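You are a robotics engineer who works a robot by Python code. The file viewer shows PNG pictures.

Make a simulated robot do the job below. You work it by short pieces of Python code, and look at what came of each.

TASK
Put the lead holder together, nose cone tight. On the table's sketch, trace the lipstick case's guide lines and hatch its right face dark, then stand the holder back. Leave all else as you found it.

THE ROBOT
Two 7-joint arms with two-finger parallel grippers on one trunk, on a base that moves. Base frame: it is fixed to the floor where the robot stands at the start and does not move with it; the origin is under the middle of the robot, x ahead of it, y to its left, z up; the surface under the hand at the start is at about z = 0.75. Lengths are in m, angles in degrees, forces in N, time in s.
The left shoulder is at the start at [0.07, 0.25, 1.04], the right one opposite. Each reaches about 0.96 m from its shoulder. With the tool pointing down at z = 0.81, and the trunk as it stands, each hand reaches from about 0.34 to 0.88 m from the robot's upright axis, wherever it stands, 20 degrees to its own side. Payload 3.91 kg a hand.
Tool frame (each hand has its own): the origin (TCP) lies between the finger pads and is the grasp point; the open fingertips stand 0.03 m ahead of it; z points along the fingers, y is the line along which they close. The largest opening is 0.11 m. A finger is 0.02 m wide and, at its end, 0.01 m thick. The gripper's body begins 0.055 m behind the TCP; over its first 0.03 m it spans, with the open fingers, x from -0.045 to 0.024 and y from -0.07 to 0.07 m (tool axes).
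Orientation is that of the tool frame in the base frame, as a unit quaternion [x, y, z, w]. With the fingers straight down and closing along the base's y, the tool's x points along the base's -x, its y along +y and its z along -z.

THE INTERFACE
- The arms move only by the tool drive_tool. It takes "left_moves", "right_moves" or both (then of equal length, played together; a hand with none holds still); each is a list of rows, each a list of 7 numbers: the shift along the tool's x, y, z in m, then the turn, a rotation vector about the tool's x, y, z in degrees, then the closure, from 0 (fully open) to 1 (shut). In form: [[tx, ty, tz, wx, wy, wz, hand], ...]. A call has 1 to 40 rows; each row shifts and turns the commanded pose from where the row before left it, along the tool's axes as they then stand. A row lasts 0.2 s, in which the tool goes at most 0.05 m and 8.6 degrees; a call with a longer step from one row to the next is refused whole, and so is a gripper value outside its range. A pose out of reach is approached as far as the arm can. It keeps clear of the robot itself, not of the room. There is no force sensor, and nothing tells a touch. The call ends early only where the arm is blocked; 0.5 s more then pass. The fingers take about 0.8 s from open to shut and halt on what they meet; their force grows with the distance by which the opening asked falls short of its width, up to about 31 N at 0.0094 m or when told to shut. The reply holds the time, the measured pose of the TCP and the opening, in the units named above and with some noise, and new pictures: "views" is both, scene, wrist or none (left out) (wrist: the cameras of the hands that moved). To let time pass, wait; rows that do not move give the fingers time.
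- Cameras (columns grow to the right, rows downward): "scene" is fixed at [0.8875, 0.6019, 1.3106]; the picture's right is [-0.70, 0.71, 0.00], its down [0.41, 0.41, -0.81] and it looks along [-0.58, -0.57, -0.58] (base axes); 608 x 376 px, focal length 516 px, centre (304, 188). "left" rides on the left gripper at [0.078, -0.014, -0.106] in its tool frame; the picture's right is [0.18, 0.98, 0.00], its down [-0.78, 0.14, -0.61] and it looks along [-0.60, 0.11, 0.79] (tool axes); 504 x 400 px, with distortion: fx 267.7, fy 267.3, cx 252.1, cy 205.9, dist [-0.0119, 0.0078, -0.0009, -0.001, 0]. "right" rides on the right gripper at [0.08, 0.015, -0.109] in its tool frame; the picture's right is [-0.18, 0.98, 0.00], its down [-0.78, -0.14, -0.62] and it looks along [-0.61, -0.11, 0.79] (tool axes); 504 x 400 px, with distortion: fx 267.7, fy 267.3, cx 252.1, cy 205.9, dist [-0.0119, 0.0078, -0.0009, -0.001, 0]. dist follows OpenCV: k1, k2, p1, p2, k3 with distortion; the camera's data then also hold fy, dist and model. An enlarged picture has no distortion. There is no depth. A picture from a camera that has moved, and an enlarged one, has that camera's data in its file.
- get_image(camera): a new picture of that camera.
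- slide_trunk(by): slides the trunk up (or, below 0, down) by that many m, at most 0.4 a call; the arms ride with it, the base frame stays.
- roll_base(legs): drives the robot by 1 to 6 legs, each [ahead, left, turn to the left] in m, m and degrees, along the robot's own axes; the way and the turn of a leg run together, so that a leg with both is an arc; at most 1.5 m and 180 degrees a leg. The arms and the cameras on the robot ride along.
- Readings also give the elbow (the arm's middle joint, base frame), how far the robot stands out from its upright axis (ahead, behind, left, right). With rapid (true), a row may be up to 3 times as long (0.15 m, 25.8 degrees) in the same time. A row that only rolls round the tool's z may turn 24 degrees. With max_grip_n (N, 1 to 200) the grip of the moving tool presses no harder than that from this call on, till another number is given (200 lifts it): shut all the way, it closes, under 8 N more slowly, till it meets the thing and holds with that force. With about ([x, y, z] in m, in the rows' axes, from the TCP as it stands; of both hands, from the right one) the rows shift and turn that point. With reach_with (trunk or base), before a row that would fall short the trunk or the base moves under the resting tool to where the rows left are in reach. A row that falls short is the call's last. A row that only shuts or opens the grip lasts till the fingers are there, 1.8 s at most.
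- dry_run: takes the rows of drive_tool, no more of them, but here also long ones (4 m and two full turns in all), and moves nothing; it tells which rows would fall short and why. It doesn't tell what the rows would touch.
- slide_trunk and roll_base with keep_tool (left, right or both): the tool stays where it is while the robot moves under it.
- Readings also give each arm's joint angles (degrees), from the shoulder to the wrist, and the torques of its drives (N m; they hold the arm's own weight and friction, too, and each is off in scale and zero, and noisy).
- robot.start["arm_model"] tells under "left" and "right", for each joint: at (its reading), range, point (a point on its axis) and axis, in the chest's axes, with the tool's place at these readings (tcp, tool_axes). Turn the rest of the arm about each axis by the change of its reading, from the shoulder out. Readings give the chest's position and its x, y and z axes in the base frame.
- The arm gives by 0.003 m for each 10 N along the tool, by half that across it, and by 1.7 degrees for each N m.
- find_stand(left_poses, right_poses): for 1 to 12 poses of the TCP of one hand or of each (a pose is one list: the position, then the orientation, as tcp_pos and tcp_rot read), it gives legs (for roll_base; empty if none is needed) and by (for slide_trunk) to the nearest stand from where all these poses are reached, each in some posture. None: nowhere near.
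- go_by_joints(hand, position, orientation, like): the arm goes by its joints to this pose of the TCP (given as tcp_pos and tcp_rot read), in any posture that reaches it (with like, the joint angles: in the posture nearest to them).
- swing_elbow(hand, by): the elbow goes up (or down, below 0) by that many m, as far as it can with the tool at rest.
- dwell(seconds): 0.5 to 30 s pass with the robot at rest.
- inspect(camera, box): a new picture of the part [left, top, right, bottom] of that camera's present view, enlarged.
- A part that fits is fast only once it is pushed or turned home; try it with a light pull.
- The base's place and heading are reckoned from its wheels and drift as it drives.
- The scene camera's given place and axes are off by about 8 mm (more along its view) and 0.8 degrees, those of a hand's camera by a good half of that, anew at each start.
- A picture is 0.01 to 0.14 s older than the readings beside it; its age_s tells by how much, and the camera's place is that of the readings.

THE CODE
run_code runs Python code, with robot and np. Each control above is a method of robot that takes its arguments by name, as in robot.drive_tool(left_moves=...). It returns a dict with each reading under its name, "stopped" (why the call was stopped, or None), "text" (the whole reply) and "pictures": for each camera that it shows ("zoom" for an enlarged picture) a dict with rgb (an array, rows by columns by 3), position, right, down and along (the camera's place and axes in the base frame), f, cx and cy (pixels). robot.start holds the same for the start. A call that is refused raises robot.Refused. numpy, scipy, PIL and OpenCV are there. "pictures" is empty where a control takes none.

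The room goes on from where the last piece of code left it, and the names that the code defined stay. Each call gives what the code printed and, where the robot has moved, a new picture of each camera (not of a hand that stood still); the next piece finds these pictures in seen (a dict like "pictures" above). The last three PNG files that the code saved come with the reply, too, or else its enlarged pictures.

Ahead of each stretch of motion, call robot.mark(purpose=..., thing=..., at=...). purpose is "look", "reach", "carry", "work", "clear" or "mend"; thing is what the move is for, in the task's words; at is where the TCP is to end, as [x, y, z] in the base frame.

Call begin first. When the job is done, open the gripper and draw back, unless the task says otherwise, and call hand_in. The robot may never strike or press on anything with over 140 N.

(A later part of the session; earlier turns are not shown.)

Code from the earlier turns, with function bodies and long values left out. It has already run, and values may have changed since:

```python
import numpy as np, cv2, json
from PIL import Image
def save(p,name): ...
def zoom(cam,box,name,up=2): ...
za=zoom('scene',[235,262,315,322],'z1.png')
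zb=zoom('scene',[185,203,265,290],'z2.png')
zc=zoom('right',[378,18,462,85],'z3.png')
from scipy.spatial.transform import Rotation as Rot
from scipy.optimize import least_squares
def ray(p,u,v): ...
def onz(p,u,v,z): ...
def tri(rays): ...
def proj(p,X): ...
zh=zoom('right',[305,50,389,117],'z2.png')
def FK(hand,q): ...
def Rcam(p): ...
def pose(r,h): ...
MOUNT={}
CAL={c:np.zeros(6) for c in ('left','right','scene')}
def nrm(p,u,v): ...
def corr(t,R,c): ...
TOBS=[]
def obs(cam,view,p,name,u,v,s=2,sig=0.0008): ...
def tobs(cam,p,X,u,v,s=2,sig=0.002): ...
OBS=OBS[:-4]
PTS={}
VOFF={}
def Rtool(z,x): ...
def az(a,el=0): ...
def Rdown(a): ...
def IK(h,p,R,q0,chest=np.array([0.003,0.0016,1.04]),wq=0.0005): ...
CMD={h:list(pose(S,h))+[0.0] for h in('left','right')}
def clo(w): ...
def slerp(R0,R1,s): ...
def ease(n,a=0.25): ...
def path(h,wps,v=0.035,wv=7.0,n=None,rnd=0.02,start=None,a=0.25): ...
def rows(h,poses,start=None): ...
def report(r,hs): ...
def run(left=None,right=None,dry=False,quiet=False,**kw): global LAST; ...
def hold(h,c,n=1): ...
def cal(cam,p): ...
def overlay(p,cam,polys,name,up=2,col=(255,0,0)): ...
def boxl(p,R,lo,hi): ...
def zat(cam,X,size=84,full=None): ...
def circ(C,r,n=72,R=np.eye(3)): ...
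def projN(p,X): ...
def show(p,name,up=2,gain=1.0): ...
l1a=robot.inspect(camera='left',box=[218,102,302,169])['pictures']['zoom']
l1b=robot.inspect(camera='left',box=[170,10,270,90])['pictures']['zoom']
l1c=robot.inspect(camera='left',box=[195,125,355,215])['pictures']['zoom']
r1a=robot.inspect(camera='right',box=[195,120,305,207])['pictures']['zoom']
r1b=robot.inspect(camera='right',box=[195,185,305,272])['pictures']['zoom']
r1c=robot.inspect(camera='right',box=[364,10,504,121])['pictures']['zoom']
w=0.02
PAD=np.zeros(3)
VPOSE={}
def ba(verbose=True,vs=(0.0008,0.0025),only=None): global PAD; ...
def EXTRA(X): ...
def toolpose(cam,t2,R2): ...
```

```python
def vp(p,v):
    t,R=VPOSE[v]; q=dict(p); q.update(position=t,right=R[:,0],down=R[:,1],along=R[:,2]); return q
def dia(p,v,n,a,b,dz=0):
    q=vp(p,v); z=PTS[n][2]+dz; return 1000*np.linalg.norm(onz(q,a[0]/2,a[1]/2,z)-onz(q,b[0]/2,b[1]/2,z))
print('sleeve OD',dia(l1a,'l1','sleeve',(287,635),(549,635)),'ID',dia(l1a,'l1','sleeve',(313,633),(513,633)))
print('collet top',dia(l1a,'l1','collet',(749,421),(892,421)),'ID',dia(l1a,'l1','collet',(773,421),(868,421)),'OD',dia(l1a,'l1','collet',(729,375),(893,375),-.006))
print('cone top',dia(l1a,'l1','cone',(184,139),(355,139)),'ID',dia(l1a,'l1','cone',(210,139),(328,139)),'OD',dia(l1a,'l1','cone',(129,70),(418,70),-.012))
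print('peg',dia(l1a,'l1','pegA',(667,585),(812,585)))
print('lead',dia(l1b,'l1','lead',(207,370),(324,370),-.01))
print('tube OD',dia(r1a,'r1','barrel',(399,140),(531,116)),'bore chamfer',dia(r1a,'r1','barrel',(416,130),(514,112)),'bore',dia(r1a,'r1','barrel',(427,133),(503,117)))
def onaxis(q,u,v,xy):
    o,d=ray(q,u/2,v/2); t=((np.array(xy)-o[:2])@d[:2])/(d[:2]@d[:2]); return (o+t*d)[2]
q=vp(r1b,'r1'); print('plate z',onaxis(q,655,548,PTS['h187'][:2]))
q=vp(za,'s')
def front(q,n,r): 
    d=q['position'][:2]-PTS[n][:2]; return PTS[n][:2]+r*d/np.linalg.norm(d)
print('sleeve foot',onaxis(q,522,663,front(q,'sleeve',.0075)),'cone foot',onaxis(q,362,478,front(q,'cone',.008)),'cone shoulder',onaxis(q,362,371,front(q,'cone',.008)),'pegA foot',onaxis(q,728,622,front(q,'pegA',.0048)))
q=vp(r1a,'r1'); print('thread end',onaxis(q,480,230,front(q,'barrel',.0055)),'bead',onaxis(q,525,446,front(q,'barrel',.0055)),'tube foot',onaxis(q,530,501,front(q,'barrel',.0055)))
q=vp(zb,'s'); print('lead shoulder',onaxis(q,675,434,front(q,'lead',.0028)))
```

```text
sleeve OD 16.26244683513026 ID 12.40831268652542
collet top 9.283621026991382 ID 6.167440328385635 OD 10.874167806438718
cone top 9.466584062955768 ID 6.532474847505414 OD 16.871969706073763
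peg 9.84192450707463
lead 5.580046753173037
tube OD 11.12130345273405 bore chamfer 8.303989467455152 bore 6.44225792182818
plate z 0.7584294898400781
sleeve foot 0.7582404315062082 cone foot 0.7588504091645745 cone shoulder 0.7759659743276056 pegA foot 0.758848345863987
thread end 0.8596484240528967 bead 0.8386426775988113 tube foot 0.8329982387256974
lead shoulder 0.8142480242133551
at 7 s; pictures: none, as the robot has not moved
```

```python
def go(h,wps,**kw):
    """path with the closure as one step at the start of each leg"""
    ps=path(h,wps,**kw); cs=[CMD[h][2]]+[w[2] for w in wps]; out=[]
    j=1
    for p,R,c in ps:
        out.append([p,R,c])
    # make steps: each row takes the closure of the waypoint it heads for
    if len(set(np.round(cs[1:],4)))==1:
        for o in out: o[2]=cs[1]
    else:
        idx=path(h,[(w[0],w[1],float(i+1))+tuple(w[3:]) for i,w in enumerate(wps)],start=[CMD[h][0],CMD[h][1],0.0],**kw)
        for o,k in zip(out,idx): o[2]=cs[min(len(wps),max(1,int(np.ceil(k[2]-1e-6))))]
    return out
def tp(h,v): return toolpose(h,*VPOSE[v])
p,R=tp('left','l1')
tgt=np.r_[PTS['sleeve'][:2],PTS['sleeve'][2]-0.0125+0.03]
pc=CMD['left'][0]+(tgt-p)
ps=go('left',[(pc,CMD['left'][1],clo(0.027))],v=0.012)
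ps+=[[pc,CMD['left'][1],1.0]]
r=run(ps,views='both',max_grip_n=25)
l2a=robot.inspect(camera='left',box=[210,125,310,205])['pictures']['zoom']; show(l2a,'z1.png',gain=1.5)
l2b=robot.inspect(camera='left',box=[200,40,330,143])['pictures']['zoom']; show(l2b,'z2.png',gain=1.5)
s2=zat('scene',PTS['sleeve']); show(s2,'z3.png',gain=1.5)
```

```text
left p [0.5891 0.2219 0.8007] err mm [ 0.9 -0.5 -1.5] deg [-0.05  0.1   0.18] w 0.0154 
   q [69.7, 43.0, -69.5, 101.8, 76.6, -99.0, 110.1] tau [22.42, 2.16, 9.81, 3.43, 0.1, -0.09, 0.01] elb [0.3579, 0.5105, 0.9422]
t 9.1 stopped None chest [0.003, 0.0016, 1.0412]
at 9 s; pictures: scene, right, left, z1.png, z2.png, z3.png
```

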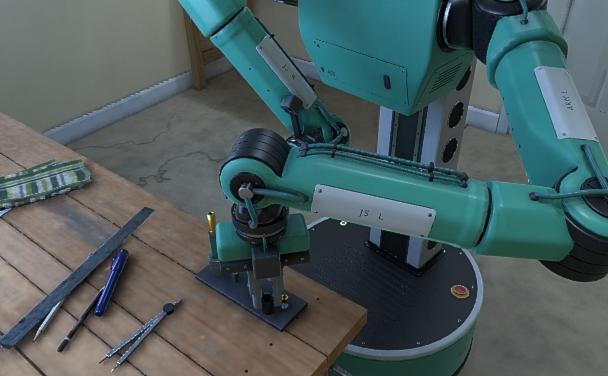

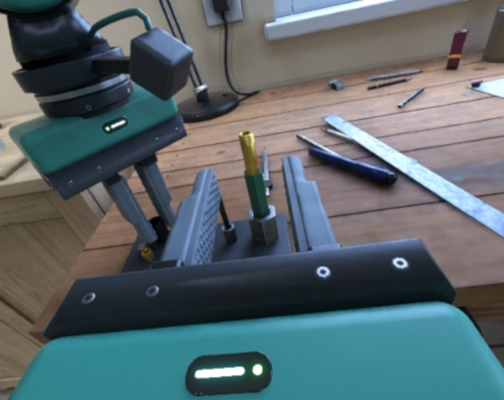

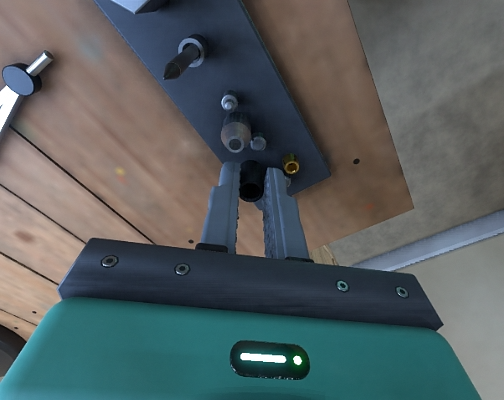

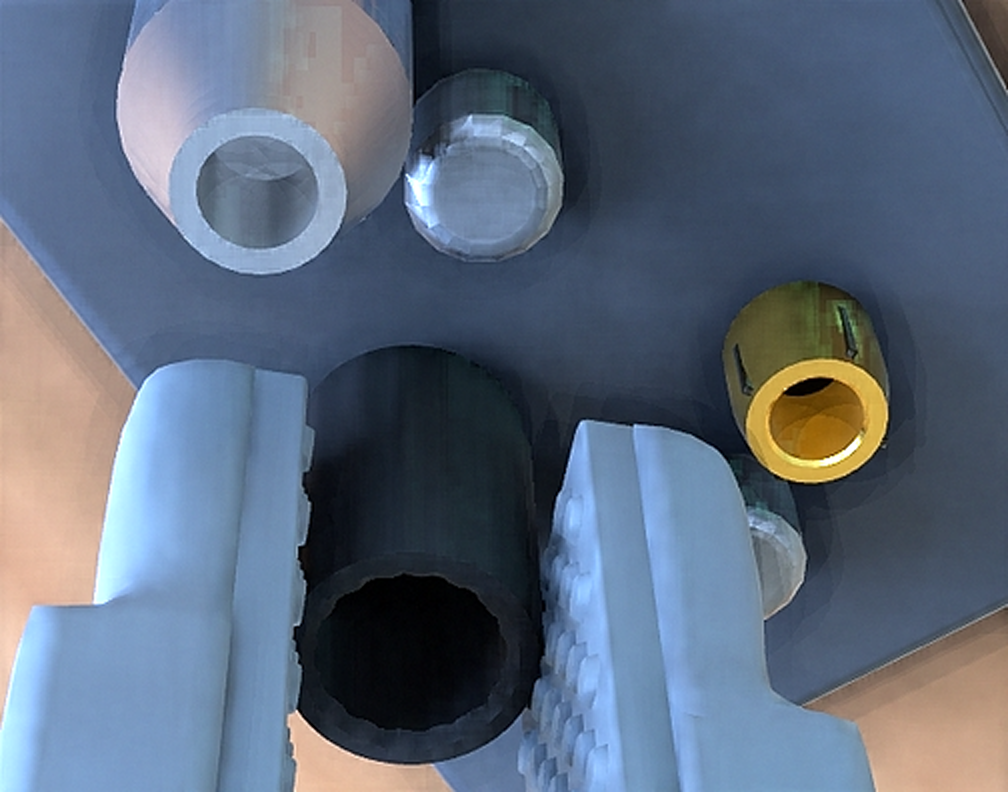

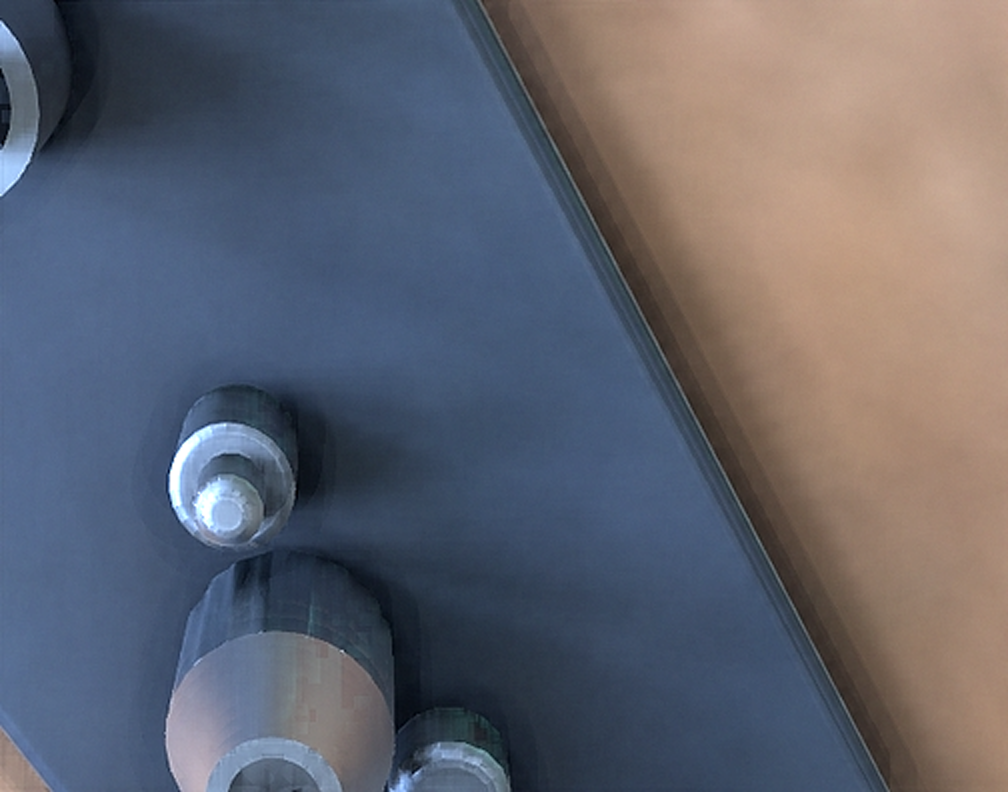

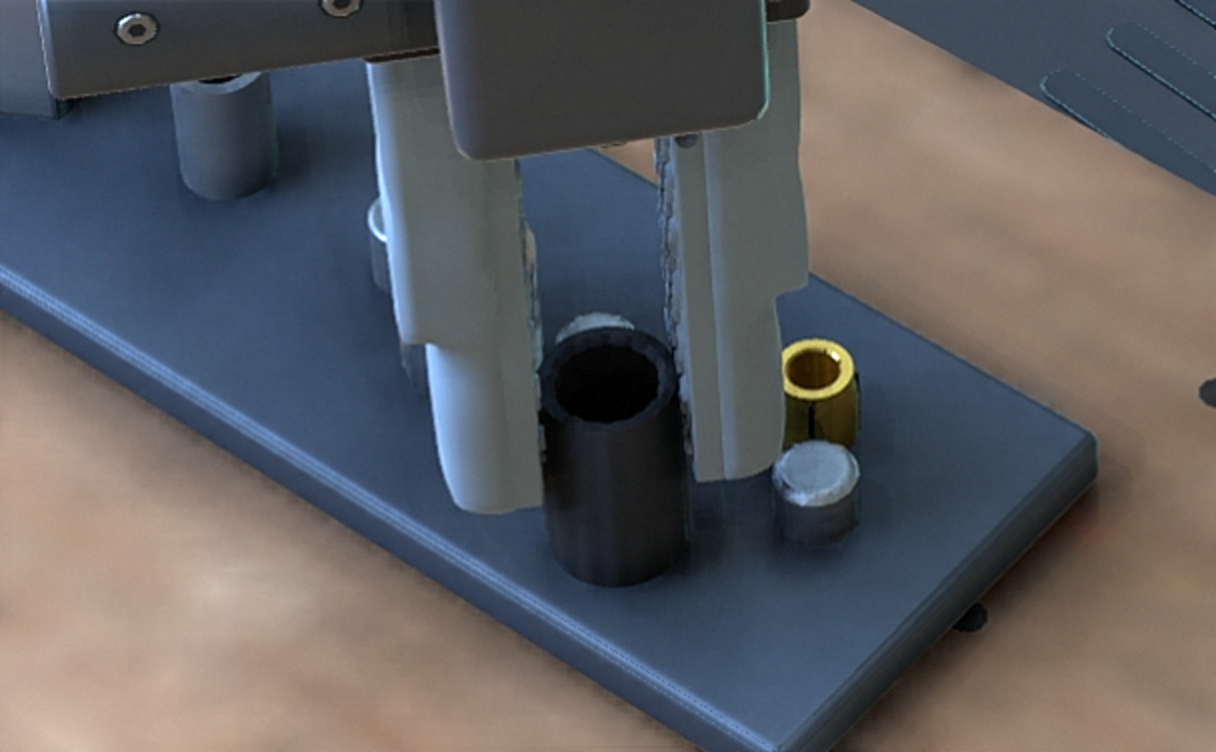

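```python
l2c=robot.inspect(camera='left',box=[140,10,240,90])['pictures']['zoom']; show(l2c,'z1.png',gain=1.5)
l2d=robot.inspect(camera='left',box=[180,140,380,260])['pictures']['zoom']; show(l2d,'z2.png',gain=1.2)
```

```text
at 9 s; pictures: z1.png, z2.png
```

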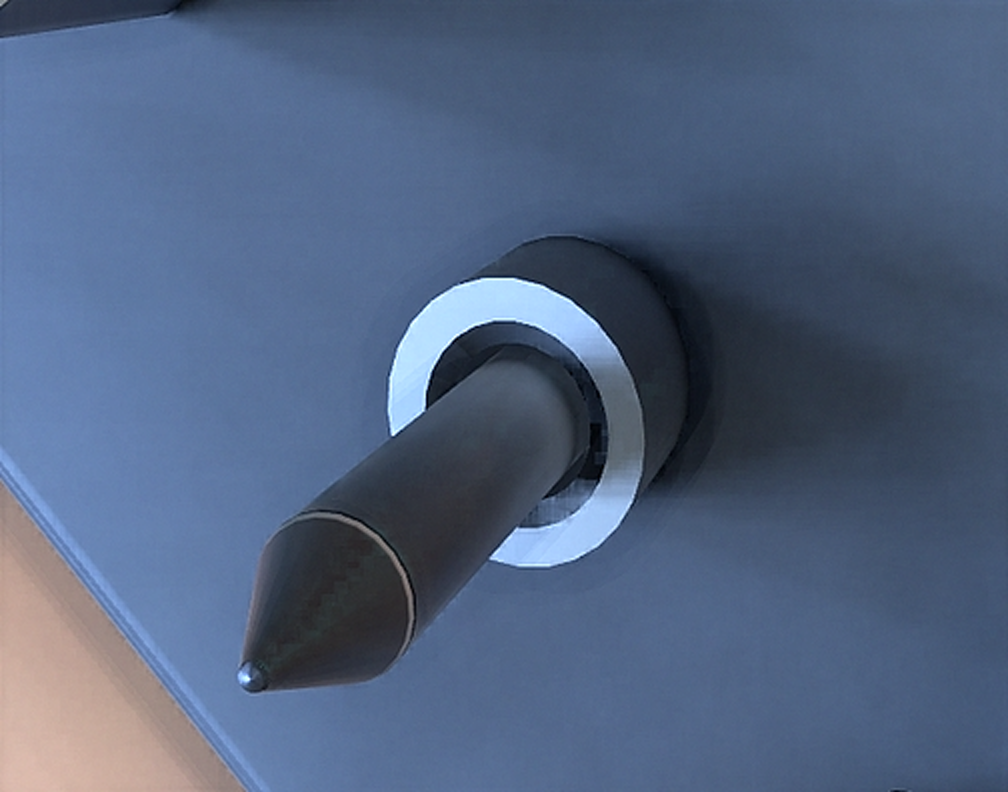

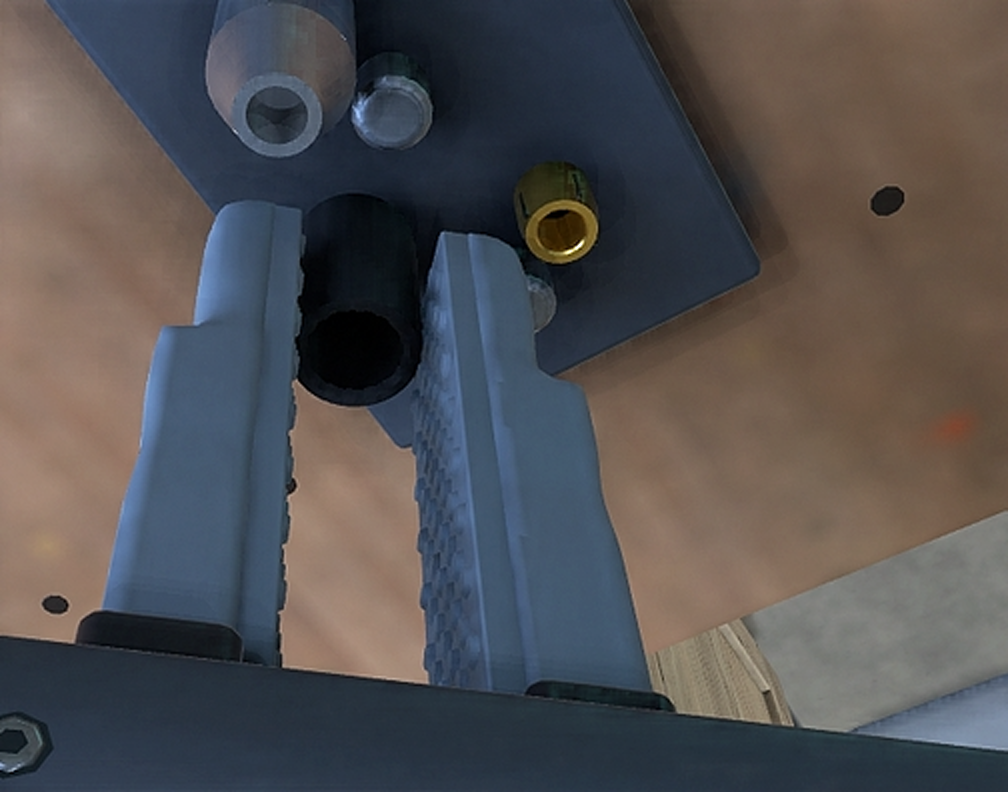

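```python
for n,a in dict(cone=(257,191),pegB=(485,196),collet=(817,421),sleeve_h=(414,659)).items(): obs('left','l2',l2a,n,*a)
obs('left','l2',l2b,'pin',227,513); obs('left','l2',l2c,'lsock',516,422); obs('left','l2',l2c,'lead',251,678)
obs('left','l2',l2d,'nail1',887,200); obs('left','l2',l2d,'nail4',56,604)
obs('scene','s',s2,'sleeve_h',607,379)
PTS['sleeve_h']=PTS['sleeve'].copy()
w=0.0077
tobs('left',l2a,[.01,-w,.03],307,376);tobs('left',l2a,[.01,w,.03],580,419)
ba(only=['barrel','sleeve','sleeve_h','lead','cone','collet','nail1'])
for v in ('l2',):
    p,R=tp('left',v); print(v,p,(p-CMD['left'][0])*1000,np.degrees(Rot.from_matrix(R@CMD['left'][1].T).as_rotvec()),'sleeve',1000*R.T@(PTS['sleeve_h']-p))
print('barrel axis: top',PTS['barrel'],'green',(PTS['g127']+PTS['g307'])/2,'socket',(PTS['h127']+PTS['h307'])/2)
```

```text
left [0.23 0.02 0.38] [ -0.18  -2.85 -15.25] sd [0.18 0.15 0.13] [0.5  0.63 0.78]
right [-0.14  0.24 -0.14] [ 0.02 -3.8  -6.22] sd [0.21 0.16 0.14] [0.53 0.71 0.78]
scene [ 0.1  -0.45  0.27] [-3.59  1.79 -1.79] sd [0.41 0.34 0.27] [4.51 5.3  3.58]
pad [ 0.0368  1.0566 -0.0303]
barrel [0.5867 0.11   0.8669] [0.7  0.55 0.92]
collet [0.5609 0.2269 0.7682] [0.63 0.66 1.05]
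cone [0.5819 0.19   0.7864] [0.64 0.61 1.05]
lead [0.5822 0.1448 0.8259] [0.64 0.55 1.01]
nail1 [0.5192 0.252  0.7506] [0.65 0.72 1.09]
sleeve [0.5877 0.2224 0.7842] [0.65 0.64 1.03]
sleeve_h [0.5879 0.2227 0.7842] [0.67 0.71 1.1 ]
worst [('left', 'tool', [-0.13, 0.67]), ('s', 'lsock', [-0.09, -0.53]), ('s', 'h307', [-0.31, -0.43]), ('left', 'tool', [-0.26, -0.42]), ('right', 'tool', [-0.26, -0.41]), ('right', 'tool', [-0.13, -0.46]), ('left', 'tool', [0.44, -0.06]), ('left', 'tool', [-0.37, -0.21])]
views {'l0': ([-0.01, -0.01, -0.02], [-0.04, -0.14, 0.03]), 'l1': ([-0.0, -0.01, 0.02], [0.33, -0.4, 0.98]), 'l2': ([0.03, 0.04, 0.04], [-0.38, 1.2, -0.71]), 'r0': ([0.04, -0.03, -0.03], [-0.14, 0.13, -0.01]), 'r1': ([-0.05, 0.01, -0.07], [0.19, -0.59, -0.2])}
l2 [0.5869 0.2209 0.8025] [-1.3003 -1.5021  0.2926] [ 0.1341  0.1423 -0.1139] sleeve [-2.0424  0.0689 18.3199]
barrel axis: top [0.5867 0.11   0.8669] green [0.5867 0.1102 0.833 ] socket [0.5867 0.1102 0.788 ]
at 9 s; pictures: none, as the robot has not moved
```

```python
p,R=tp('left','l2'); HS=R.T@(PTS['sleeve_h']-p); HB=HS+R.T@np.array([0,0,-0.0257]); print(HB)
Rc=CMD['left'][1]
goal=PTS['barrel']+[0,0,0.005]-R@HB+np.array([0.001,0.0005,0])
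robot.mark(purpose='carry',thing='grip sleeve onto the barrel',at=[float(goal[0]),float(goal[1]),0.877])
c0=CMD['left'][0]
ps=go('left',[(c0+[0,0,0.06],Rc,1.0),(goal+[0,0.05,0.016],Rc,1.0),(goal+[0,0,0.014],Rc,1.0),(goal,Rc,1.0,0.012)],v=0.028)
print(np.array([x[0] for x in ps]))
r=run(ps,views='both')
l3a=zat('left',PTS['barrel']+[0,0,-0.008],size=110); show(l3a,'z1.png',gain=1.4)
r3a=zat('right',PTS['barrel']+[0,0,0.003]); show(r3a,'z2.png',gain=1.2)
s3=zat('scene',PTS['barrel']); show(s3,'z3.png',gain=1.4)
```

```text
[-0.002 -0.     0.044]
[[0.5882 0.2224 0.8096]
 [0.5882 0.2224 0.8294]
 [0.5881 0.2222 0.8552]
 [0.5878 0.2094 0.8764]
 [0.5874 0.1918 0.8958]
 [0.587  0.1741 0.9151]
 [0.5867 0.155  0.9309]
 [0.5866 0.1292 0.9307]
 [0.5866 0.1094 0.9273]
 [0.5866 0.1088 0.9191]
 [0.5866 0.1088 0.9159]]
left p [0.5872 0.1092 0.9164] err mm [0.6 0.4 0.5] deg [-0.05  0.1   0.18] w 0.0154 
   q [88.7, 30.2, -77.8, 97.7, 90.3, -101.6, 122.5] tau [24.77, -0.08, 10.66, 1.01, -0.01, 0.05, 0.07] elb [0.4246, 0.4336, 1.0318]
t 11.6 stopped None chest [0.0046, 0.0011, 1.0387]
at 12 s; pictures: scene, right, left, z1.png, z2.png, z3.png
```

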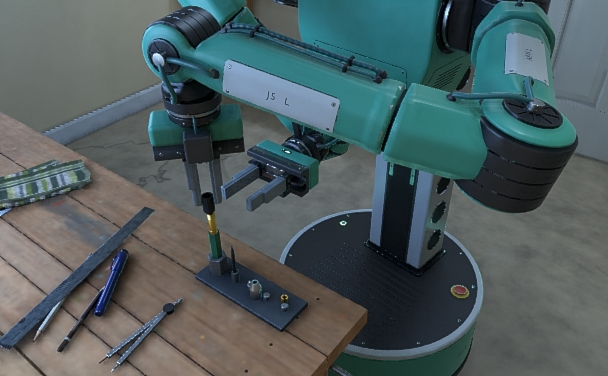

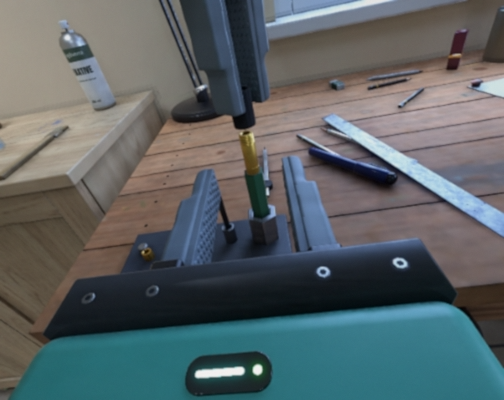

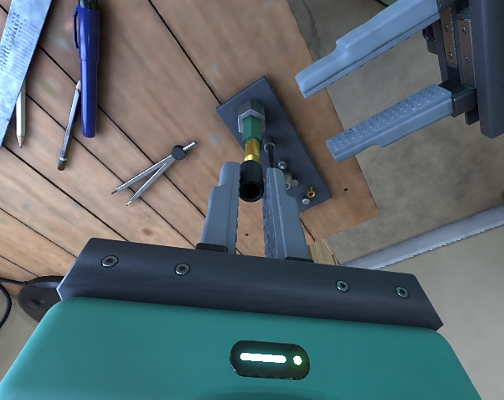

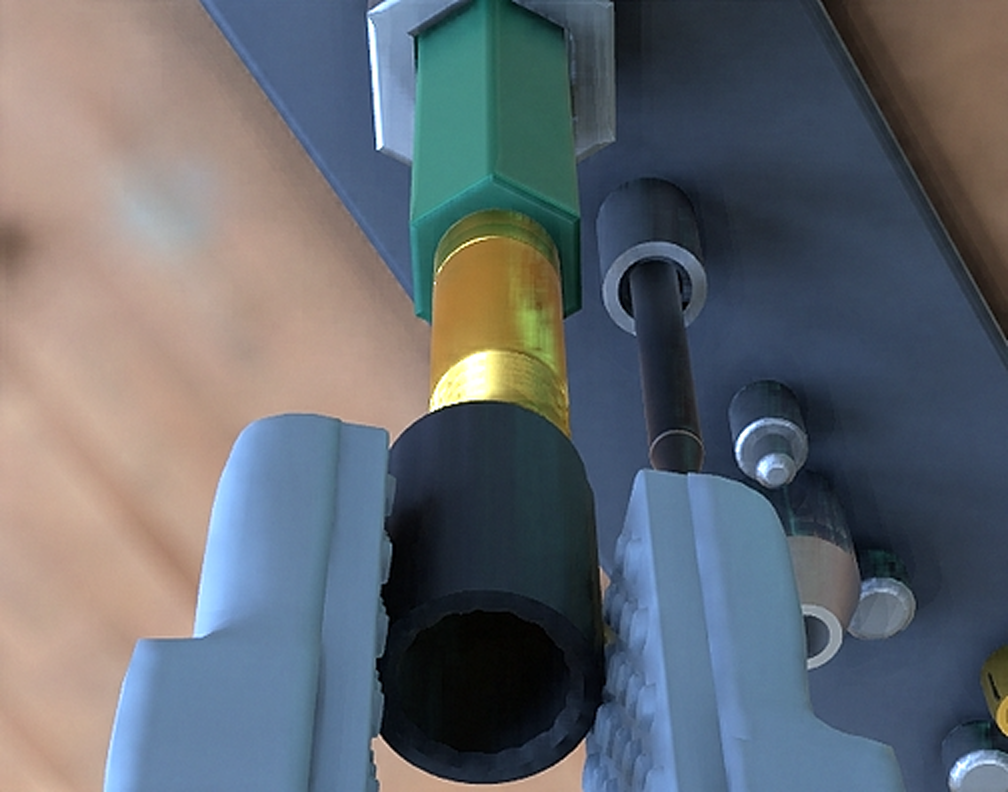

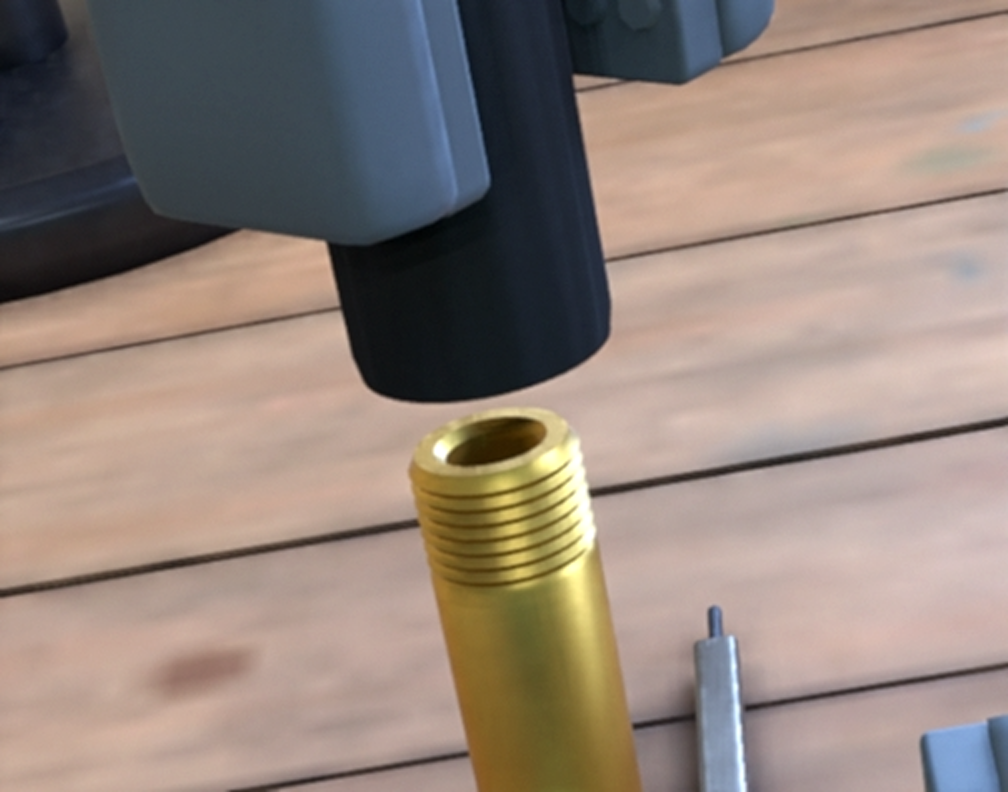

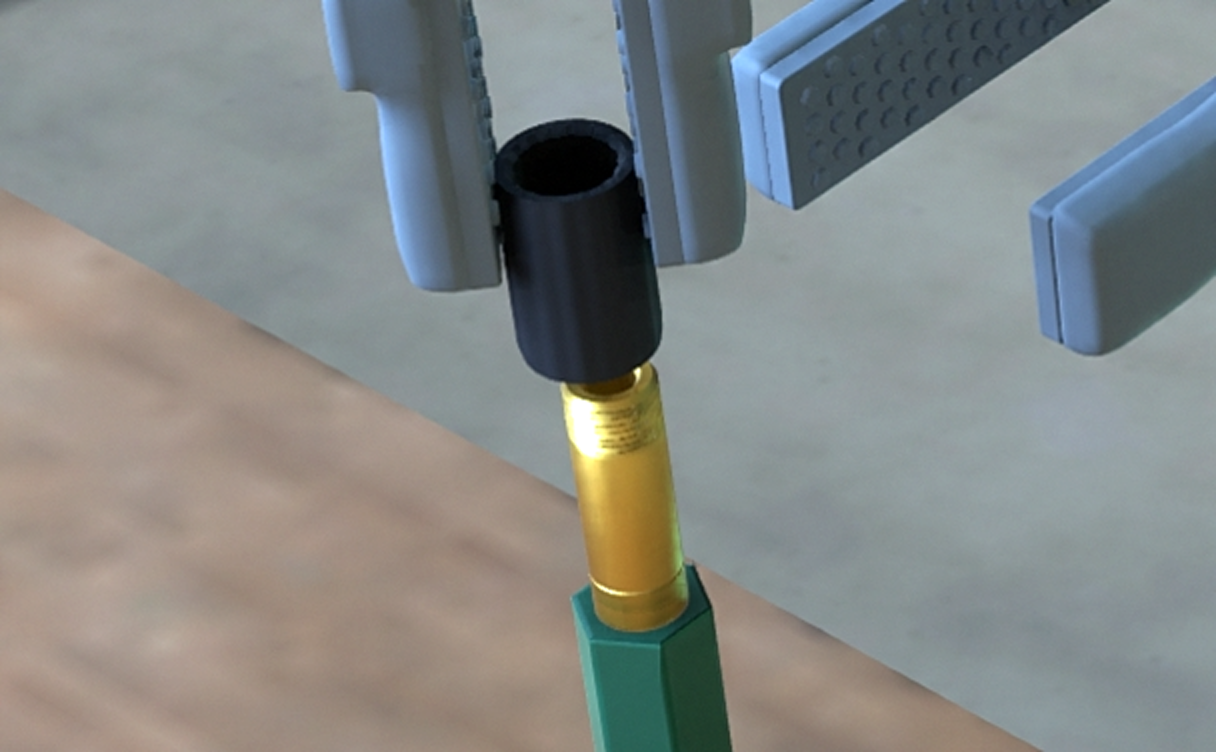

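```python
for n,a in dict(g247=(494,174),g307=(412,222),g187=(579,219),g127=(582,308),lsock=(654,288),pin=(775,469),pegB=(882,607),h307=(369,11),h127=(615,141),sleeve_3=(489,685)).items(): obs('left','l3',l3a,n,*a,sig=0.0012)
obs('scene','s',s3,'sleeve_3',565,160); PTS['sleeve_3']=PTS['barrel']+[0,0,0.03]
ba(only=['barrel','sleeve_3'])
def azim(q,pts):
    A=[]
    for u,v in pts:
        o,d=ray(q,u/2,v/2); A.append(np.arctan2(d[1],d[0]))
    A=np.unwrap(A); return A.mean(),abs(A[0]-A[1])
def offs(items,ref):
    M=[];b=[]
    for q,part,base in items:
        a1,w1=azim(q,part); a0,w0=azim(q,base); D=np.linalg.norm(ref[:2]-q['position'][:2]); da=(a1-a0+np.pi)%(2*np.pi)-np.pi
        n=np.array([-np.sin(a0),np.cos(a0)]); M.append(n); b.append(da*D); print(' dir',n,'off mm',round(1000*da*D,2),'dias',round(1000*w1*D,1),round(1000*w0*D,1))
    x=np.linalg.lstsq(np.array(M),np.array(b),rcond=None)[0]; print('offset mm',1000*x); return x
x=offs([(vp(r3a,'r1'),[(350,345),(607,290)],[(437,590),(601,560)]),(vp(s3,'s'),[(514,330),(660,310)],[(573,460),(670,450)]),(vp(l3a,'l3'),[(388,470),(591,490)],[(432,330),(567,330)])],PTS['barrel'])
p,R=tp('left','l3'); print(p,(p-CMD['left'][0])*1000,np.degrees(Rot.from_matrix(R@CMD['left'][1].T).as_rotvec()),'sleeve',1000*R.T@(PTS['sleeve_3']-p),'bottom-barrel',1000*(p+R@HB-PTS['barrel']))
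```

```text
left [0.2  0.06 0.38] [ -0.32  -2.96 -15.22] sd [0.17 0.14 0.12] [0.46 0.58 0.77]
right [-0.16  0.24 -0.14] [ 0.02 -3.91 -6.19] sd [0.2  0.16 0.13] [0.52 0.68 0.78]
scene [ 0.08 -0.51  0.35] [-2.65  1.61 -2.17] sd [0.41 0.32 0.23] [4.2  5.23 3.5 ]
pad [0.0413 1.059  0.0208]
barrel [0.5867 0.1101 0.8671] [0.62 0.53 0.87]
sleeve_3 [0.5879 0.1099 0.8985] [0.65 0.69 1.01]
worst [('left', 'tool', [-0.15, 0.68]), ('s', 'h307', [-0.28, -0.53]), ('s', 'lsock', [-0.08, -0.52]), ('left', 'tool', [-0.26, -0.41]), ('right', 'tool', [-0.26, -0.4]), ('right', 'tool', [-0.13, -0.46]), ('left', 'tool', [0.45, -0.06]), ('left', 'tool', [-0.36, -0.2])]
views {'l0': ([-0.02, -0.01, -0.03], [-0.05, -0.16, 0.08]), 'l1': ([-0.01, -0.03, 0.02], [0.4, -0.33, 0.94]), 'l2': ([0.02, 0.03, 0.05], [-0.29, 1.3, -0.73]), 'l3': ([0.01, 0.05, 0.0], [-0.19, -0.25, -0.1]), 'r0': ([0.04, -0.04, -0.02], [-0.09, 0.24, -0.04]), 'r1': ([-0.05, 0.0, -0.07], [0.2, -0.54, -0.08])}
 dir [-0.2129  0.9771] off mm -0.63 dias 16.3 10.9
 dir [ 0.85   -0.5268] off mm 1.64 dias 16.6 11.2
 dir [-0.9149  0.4036] off mm -1.05 dias 15.5 11.4
offset mm [ 1.2783 -0.4245]
[0.5868 0.1078 0.9177] [ 0.1922 -0.9936  1.7763] [ 0.1963  0.086  -0.0883] sleeve [-2.3479  0.2571 19.1927] bottom-barrel [ 1.2233 -0.4744  6.6171]
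at 12 s; pictures: none, as the robot has not moved
```

```python
c0=CMD['left'][0]; g=c0+[-0.00125,0.00045,-0.0042]
r=run(go('left',[(g,Rc,1.0)],n=3),views='both')
r4a=zat('right',PTS['barrel']+[0,0,0.003]); show(r4a,'z2.png',gain=1.2)
s4=zat('scene',PTS['barrel']); show(s4,'z3.png',gain=1.4)
```

```text
left p [0.5855 0.1093 0.912 ] err mm [0.1 0.1 0.3] deg [0.05 0.15 0.18] w 0.0154 
   q [88.2, 30.4, -78.0, 98.1, 90.0, -101.3, 122.6] tau [24.66, -0.44, 10.31, 0.59, 0.03, 0.13, -0.01] elb [0.4256, 0.435, 1.0304]
t 12.5 stopped None chest [0.0045, 0.0011, 1.0387]
at 13 s; pictures: scene, right, left, z2.png, z3.png
```

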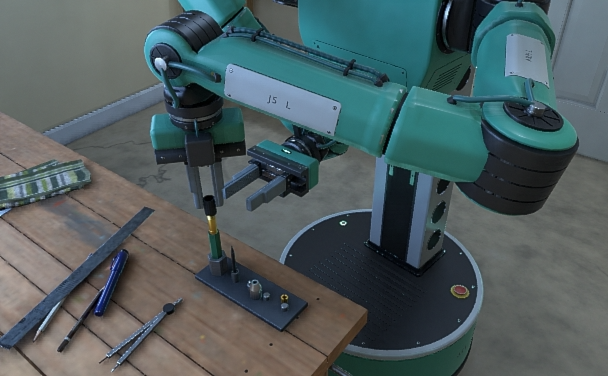

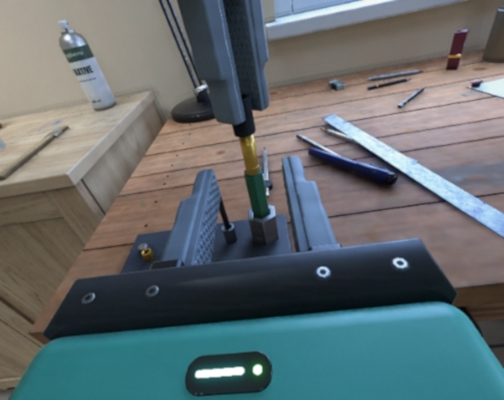

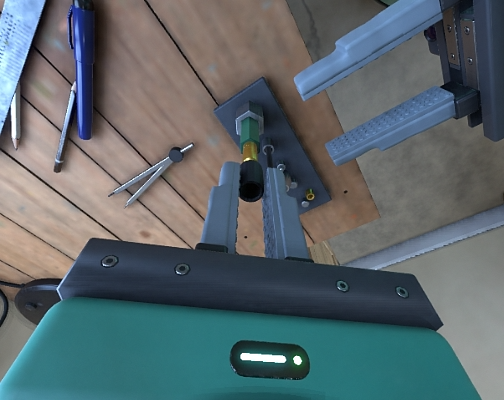

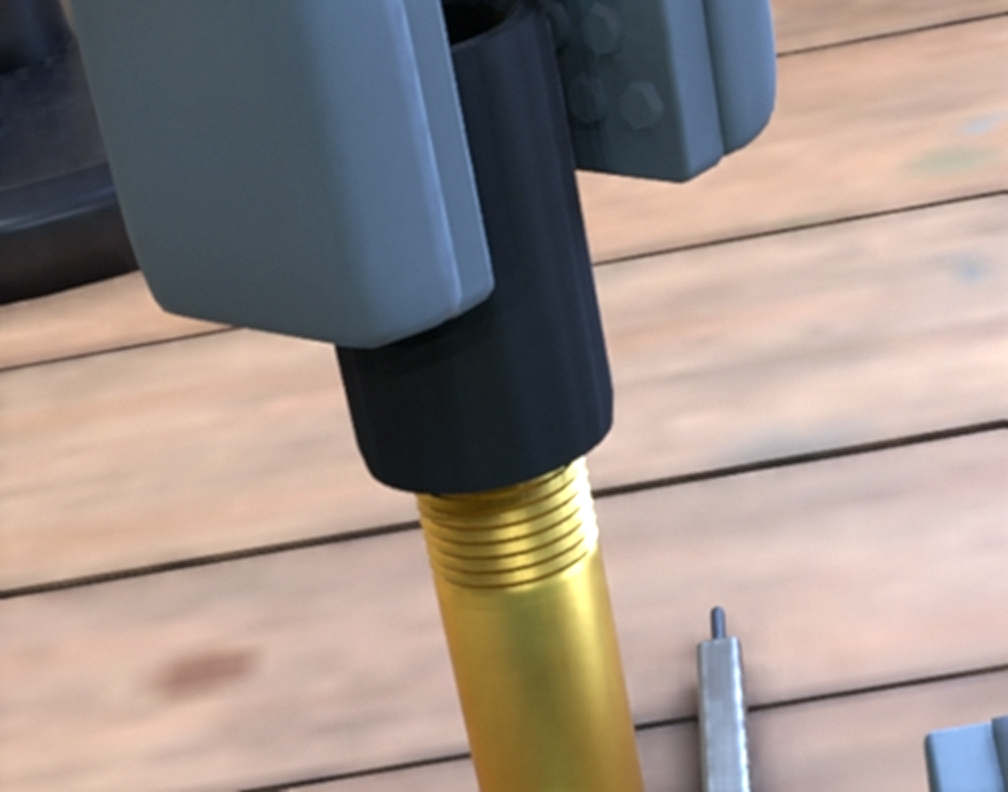

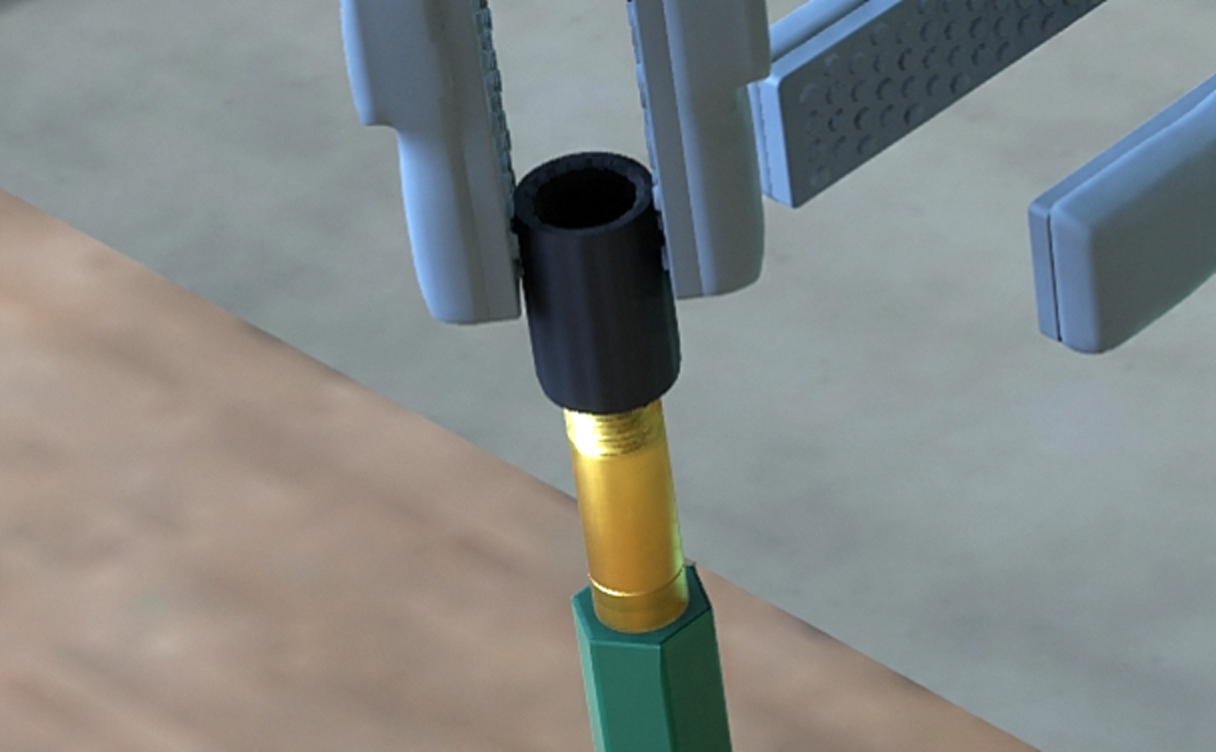

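```python
x=offs([(vp(r4a,'r1'),[(354,430),(610,380)],[(439,590),(603,560)]),(vp(s4,'s'),[(533,365),(677,340)],[(573,460),(670,450)])],PTS['barrel'])
if np.linalg.norm(x)<0.0009:
    c0=CMD['left'][0]; g=c0+[-x[0]*0.7,-x[1]*0.7,-0.003]; g2=g+[0,0,-0.032]
    r=run(go('left',[(g,Rc,1.0,0.003),(g2,Rc,1.0,0.006)],rnd=0),views='both')
    r5a=zat('right',PTS['barrel']+[0,0,-0.025]); show(r5a,'z2.png',gain=1.4)
    s5=zat('scene',PTS['barrel']+[0,0,-0.02]); show(s5,'z3.png',gain=1.4)
```

```text
dir [-0.2135  0.9769] off mm 0.33 dias 16.4 10.9
 dir [ 0.85   -0.5268] off mm 0.16 dias 16.5 11.1
offset mm [0.4654 0.438 ]
left p [0.5857 0.1077 0.8827] err mm [ 0.6 -1.2  6. ] deg [ 0.21 -0.15  0.18] w 0.0154 
   q [85.7, 30.7, -79.1, 98.8, 87.2, -99.1, 122.6] tau [18.84, -0.94, 6.26, 1.34, 0.29, 0.14, -0.14] elb [0.4216, 0.4365, 1.0144]
t 14.3 stopped None chest [0.0038, -0.0, 1.0387]
at 14 s; pictures: scene, right, left, z2.png, z3.png
```

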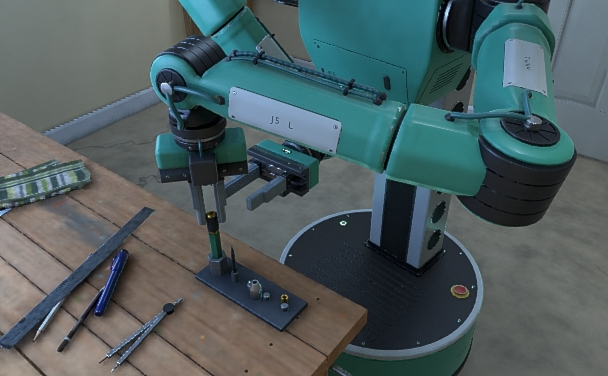

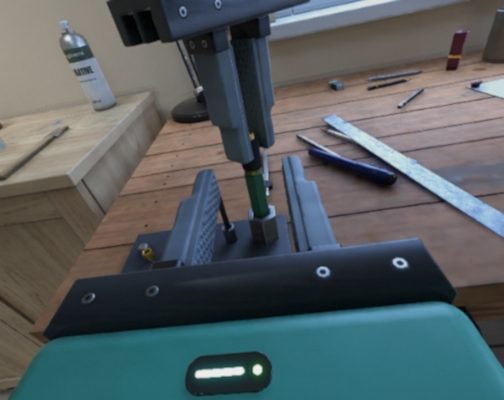

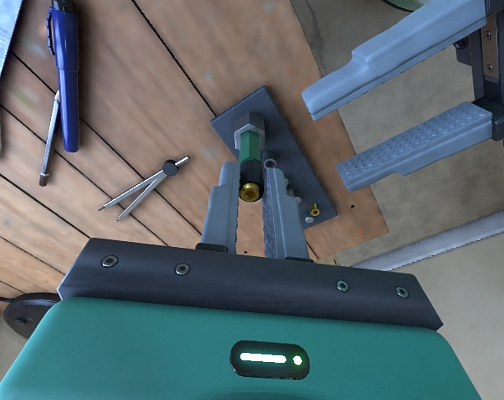

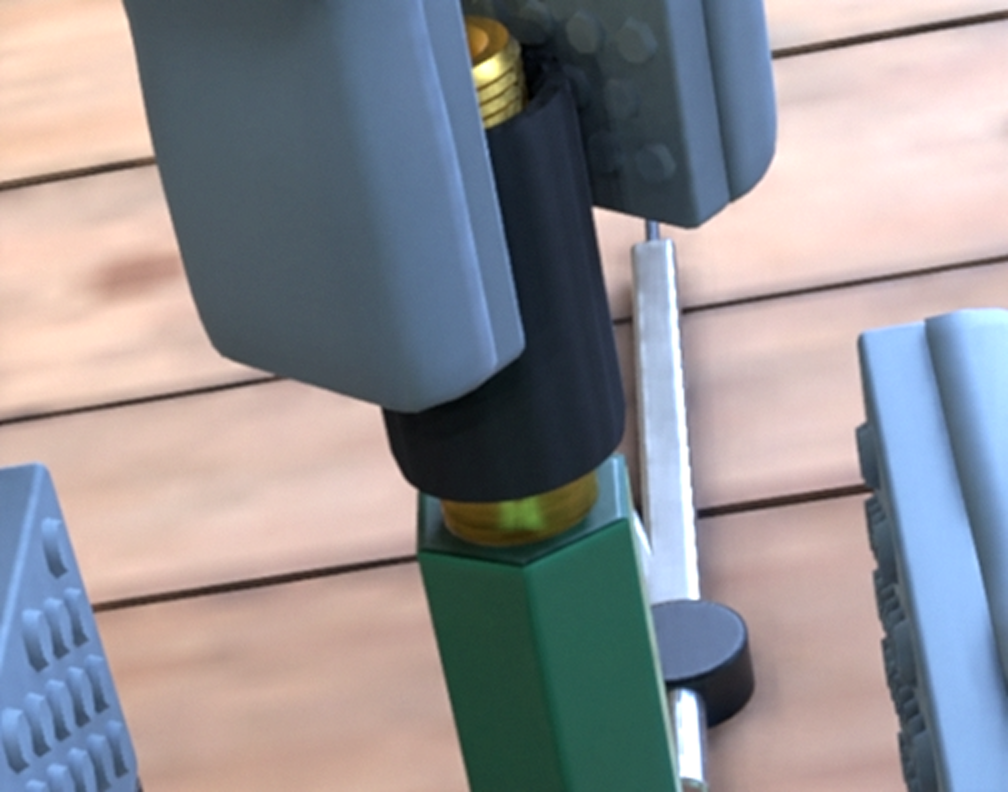

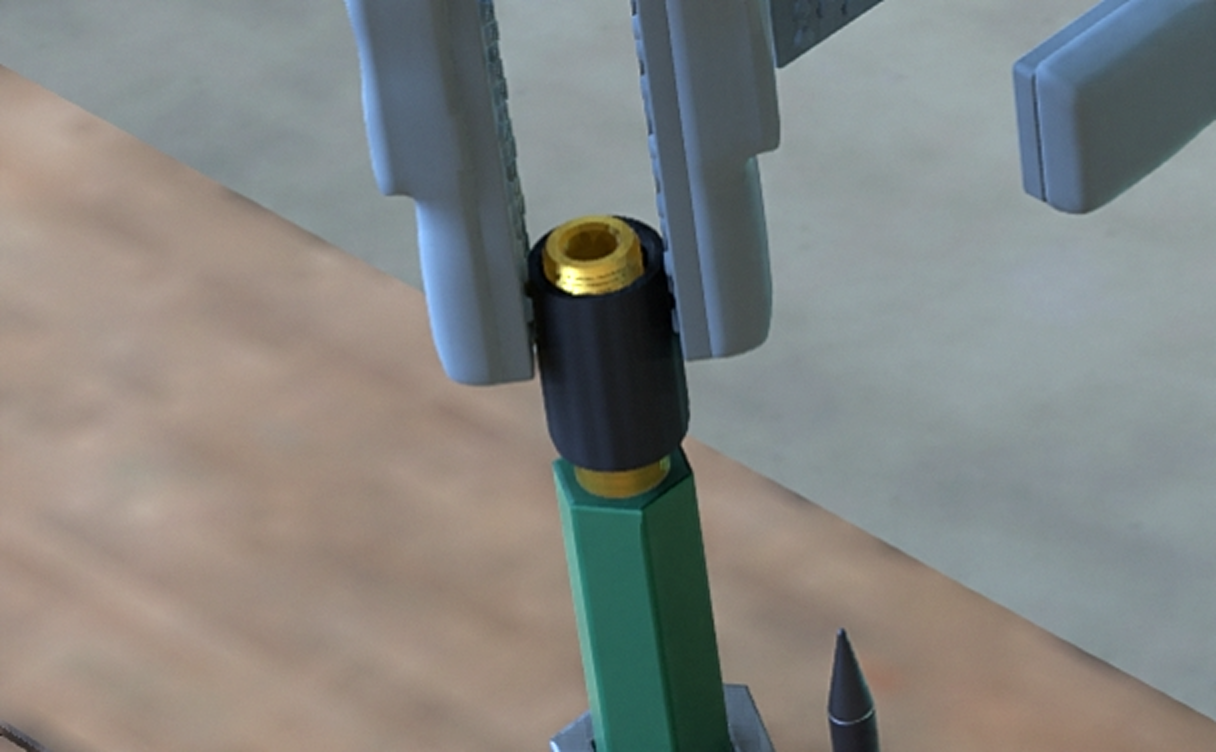

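```python
robot.mark(purpose='work',thing='push the grip sleeve home',at=[float(g2[0]),float(g2[1]),0.877])
g3=CMD['left'][0]+[0,0,-0.003]
r=run(go('left',[(g3,Rc,1.0)],n=3),views='both',max_grip_n=200)
r5a=zat('right',PTS['barrel']+[0,0,-0.025]); show(r5a,'z2.png',gain=1.4)
```

```text
left p [0.5846 0.1092 0.877 ] err mm [-0.5  0.3  3.3] deg [ 0.15 -0.05  0.18] w 0.0154 
   q [85.3, 30.8, -79.3, 99.0, 86.9, -98.8, 122.6] tau [21.08, 0.17, 8.24, 1.38, 0.21, 0.08, -0.01] elb [0.4233, 0.4383, 1.0135]
t 15.2 stopped None chest [0.0034, 0.0013, 1.0386]
at 15 s; pictures: scene, right, left, z2.png
```

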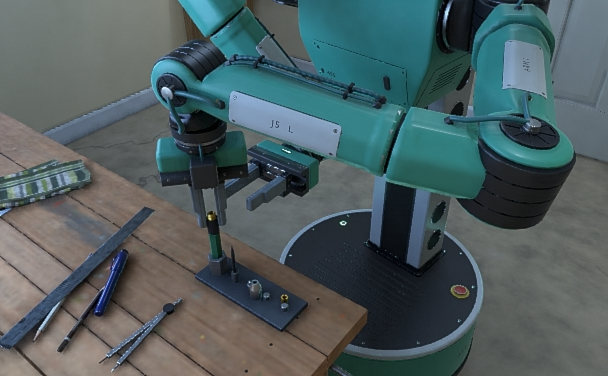

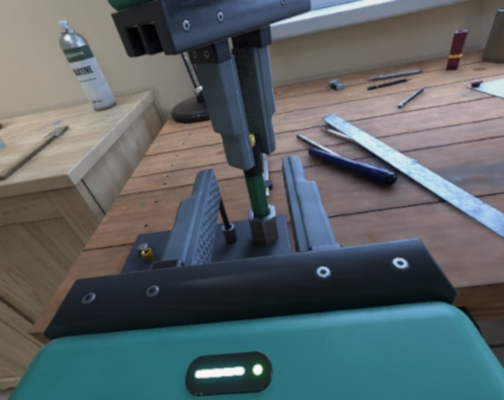

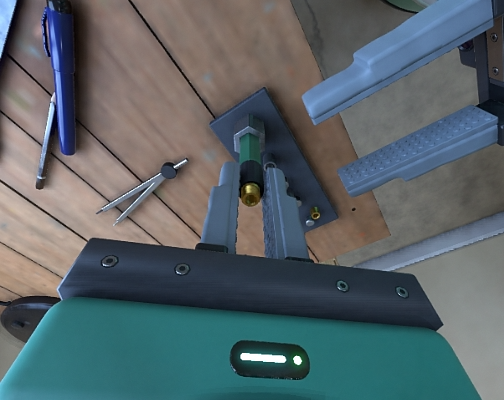

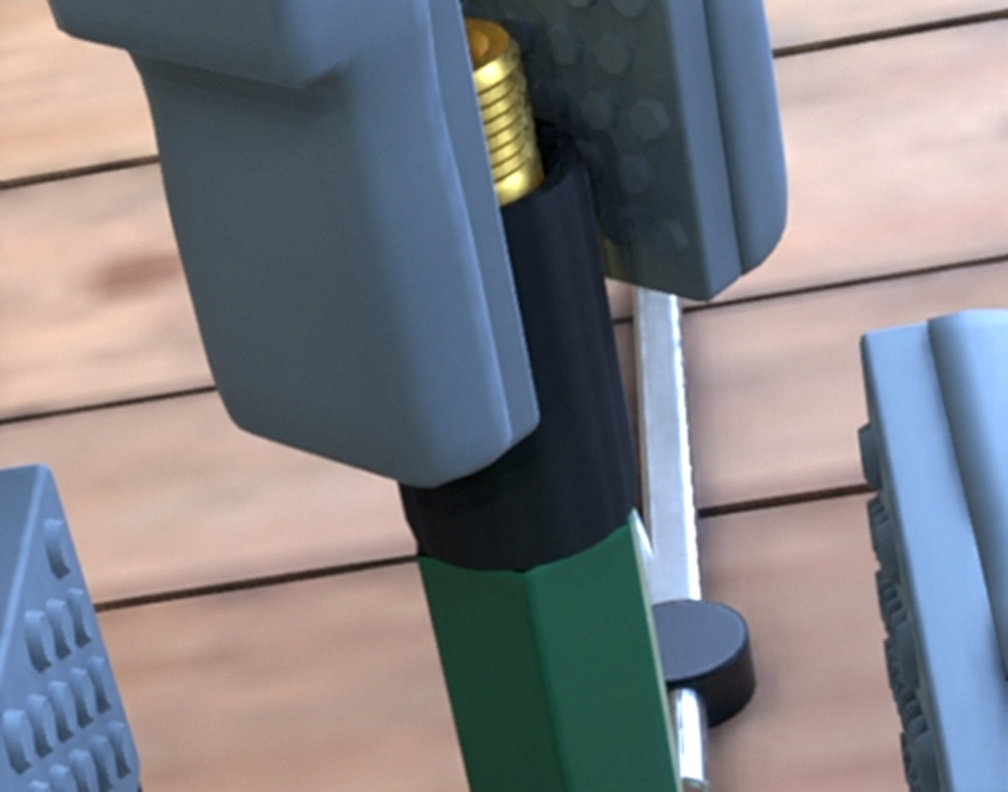

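```python
robot.mark(purpose='clear',thing='grip sleeve',at=[0.585,0.109,0.915])
c0=CMD['left'][0]; cw=clo(0.024)
run([[c0+[0,0,0.002],Rc,cw],[c0+[0,0,0.003],Rc,cw]],quiet=True)
gl=np.r_[PTS['lead'][:2],0.831]+[-0.0003,0.0003,-0.001]
robot.mark(purpose='reach',thing='lead',at=[float(x) for x in gl])
c0=CMD['left'][0]
ps=go('left',[(np.r_[c0[:2],0.916],Rc,cw),(np.r_[gl[:2],0.916],Rc,cw),(gl+[0,0,0.02],Rc,cw),(gl,Rc,cw,0.012)],v=0.022)
print(np.array([x[0] for x in ps]))
r=run(ps,views='both')
l6a=robot.inspect(camera='left',box=[200,135,310,222])['pictures']['zoom']; show(l6a,'z1.png',gain=1.5)
l6b=robot.inspect(camera='left',box=[170,110,380,277])['pictures']['zoom']; show(l6b,'z2.png',gain=1.3)
s6=zat('scene',PTS['lead']+[0,0,-0.02]); show(s6,'z3.png',gain=1.4)
```

```text
[[0.5851 0.1089 0.8834]
 [0.5851 0.1089 0.9009]
 [0.5845 0.1156 0.9158]
 [0.5827 0.137  0.9159]
 [0.582  0.1452 0.9025]
 [0.582  0.1452 0.8808]
 [0.582  0.1452 0.8592]
 [0.582  0.1452 0.8432]
 [0.582  0.1452 0.8336]
 [0.582  0.1452 0.83  ]]
left p [0.5816 0.1443 0.8316] err mm [-0.4 -0.9  1.6] deg [0.   0.   0.03] w 0.0236 
   q [81.0, 35.8, -80.6, 101.4, 83.4, -95.4, 119.7] tau [24.27, 0.71, 10.4, 1.99, 0.05, 0.03, 0.03] elb [0.401, 0.4672, 0.9918]
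t 18.2 stopped None chest [0.0036, 0.0021, 1.039]
at 18 s; pictures: scene, right, left, z1.png, z2.png, z3.png
```

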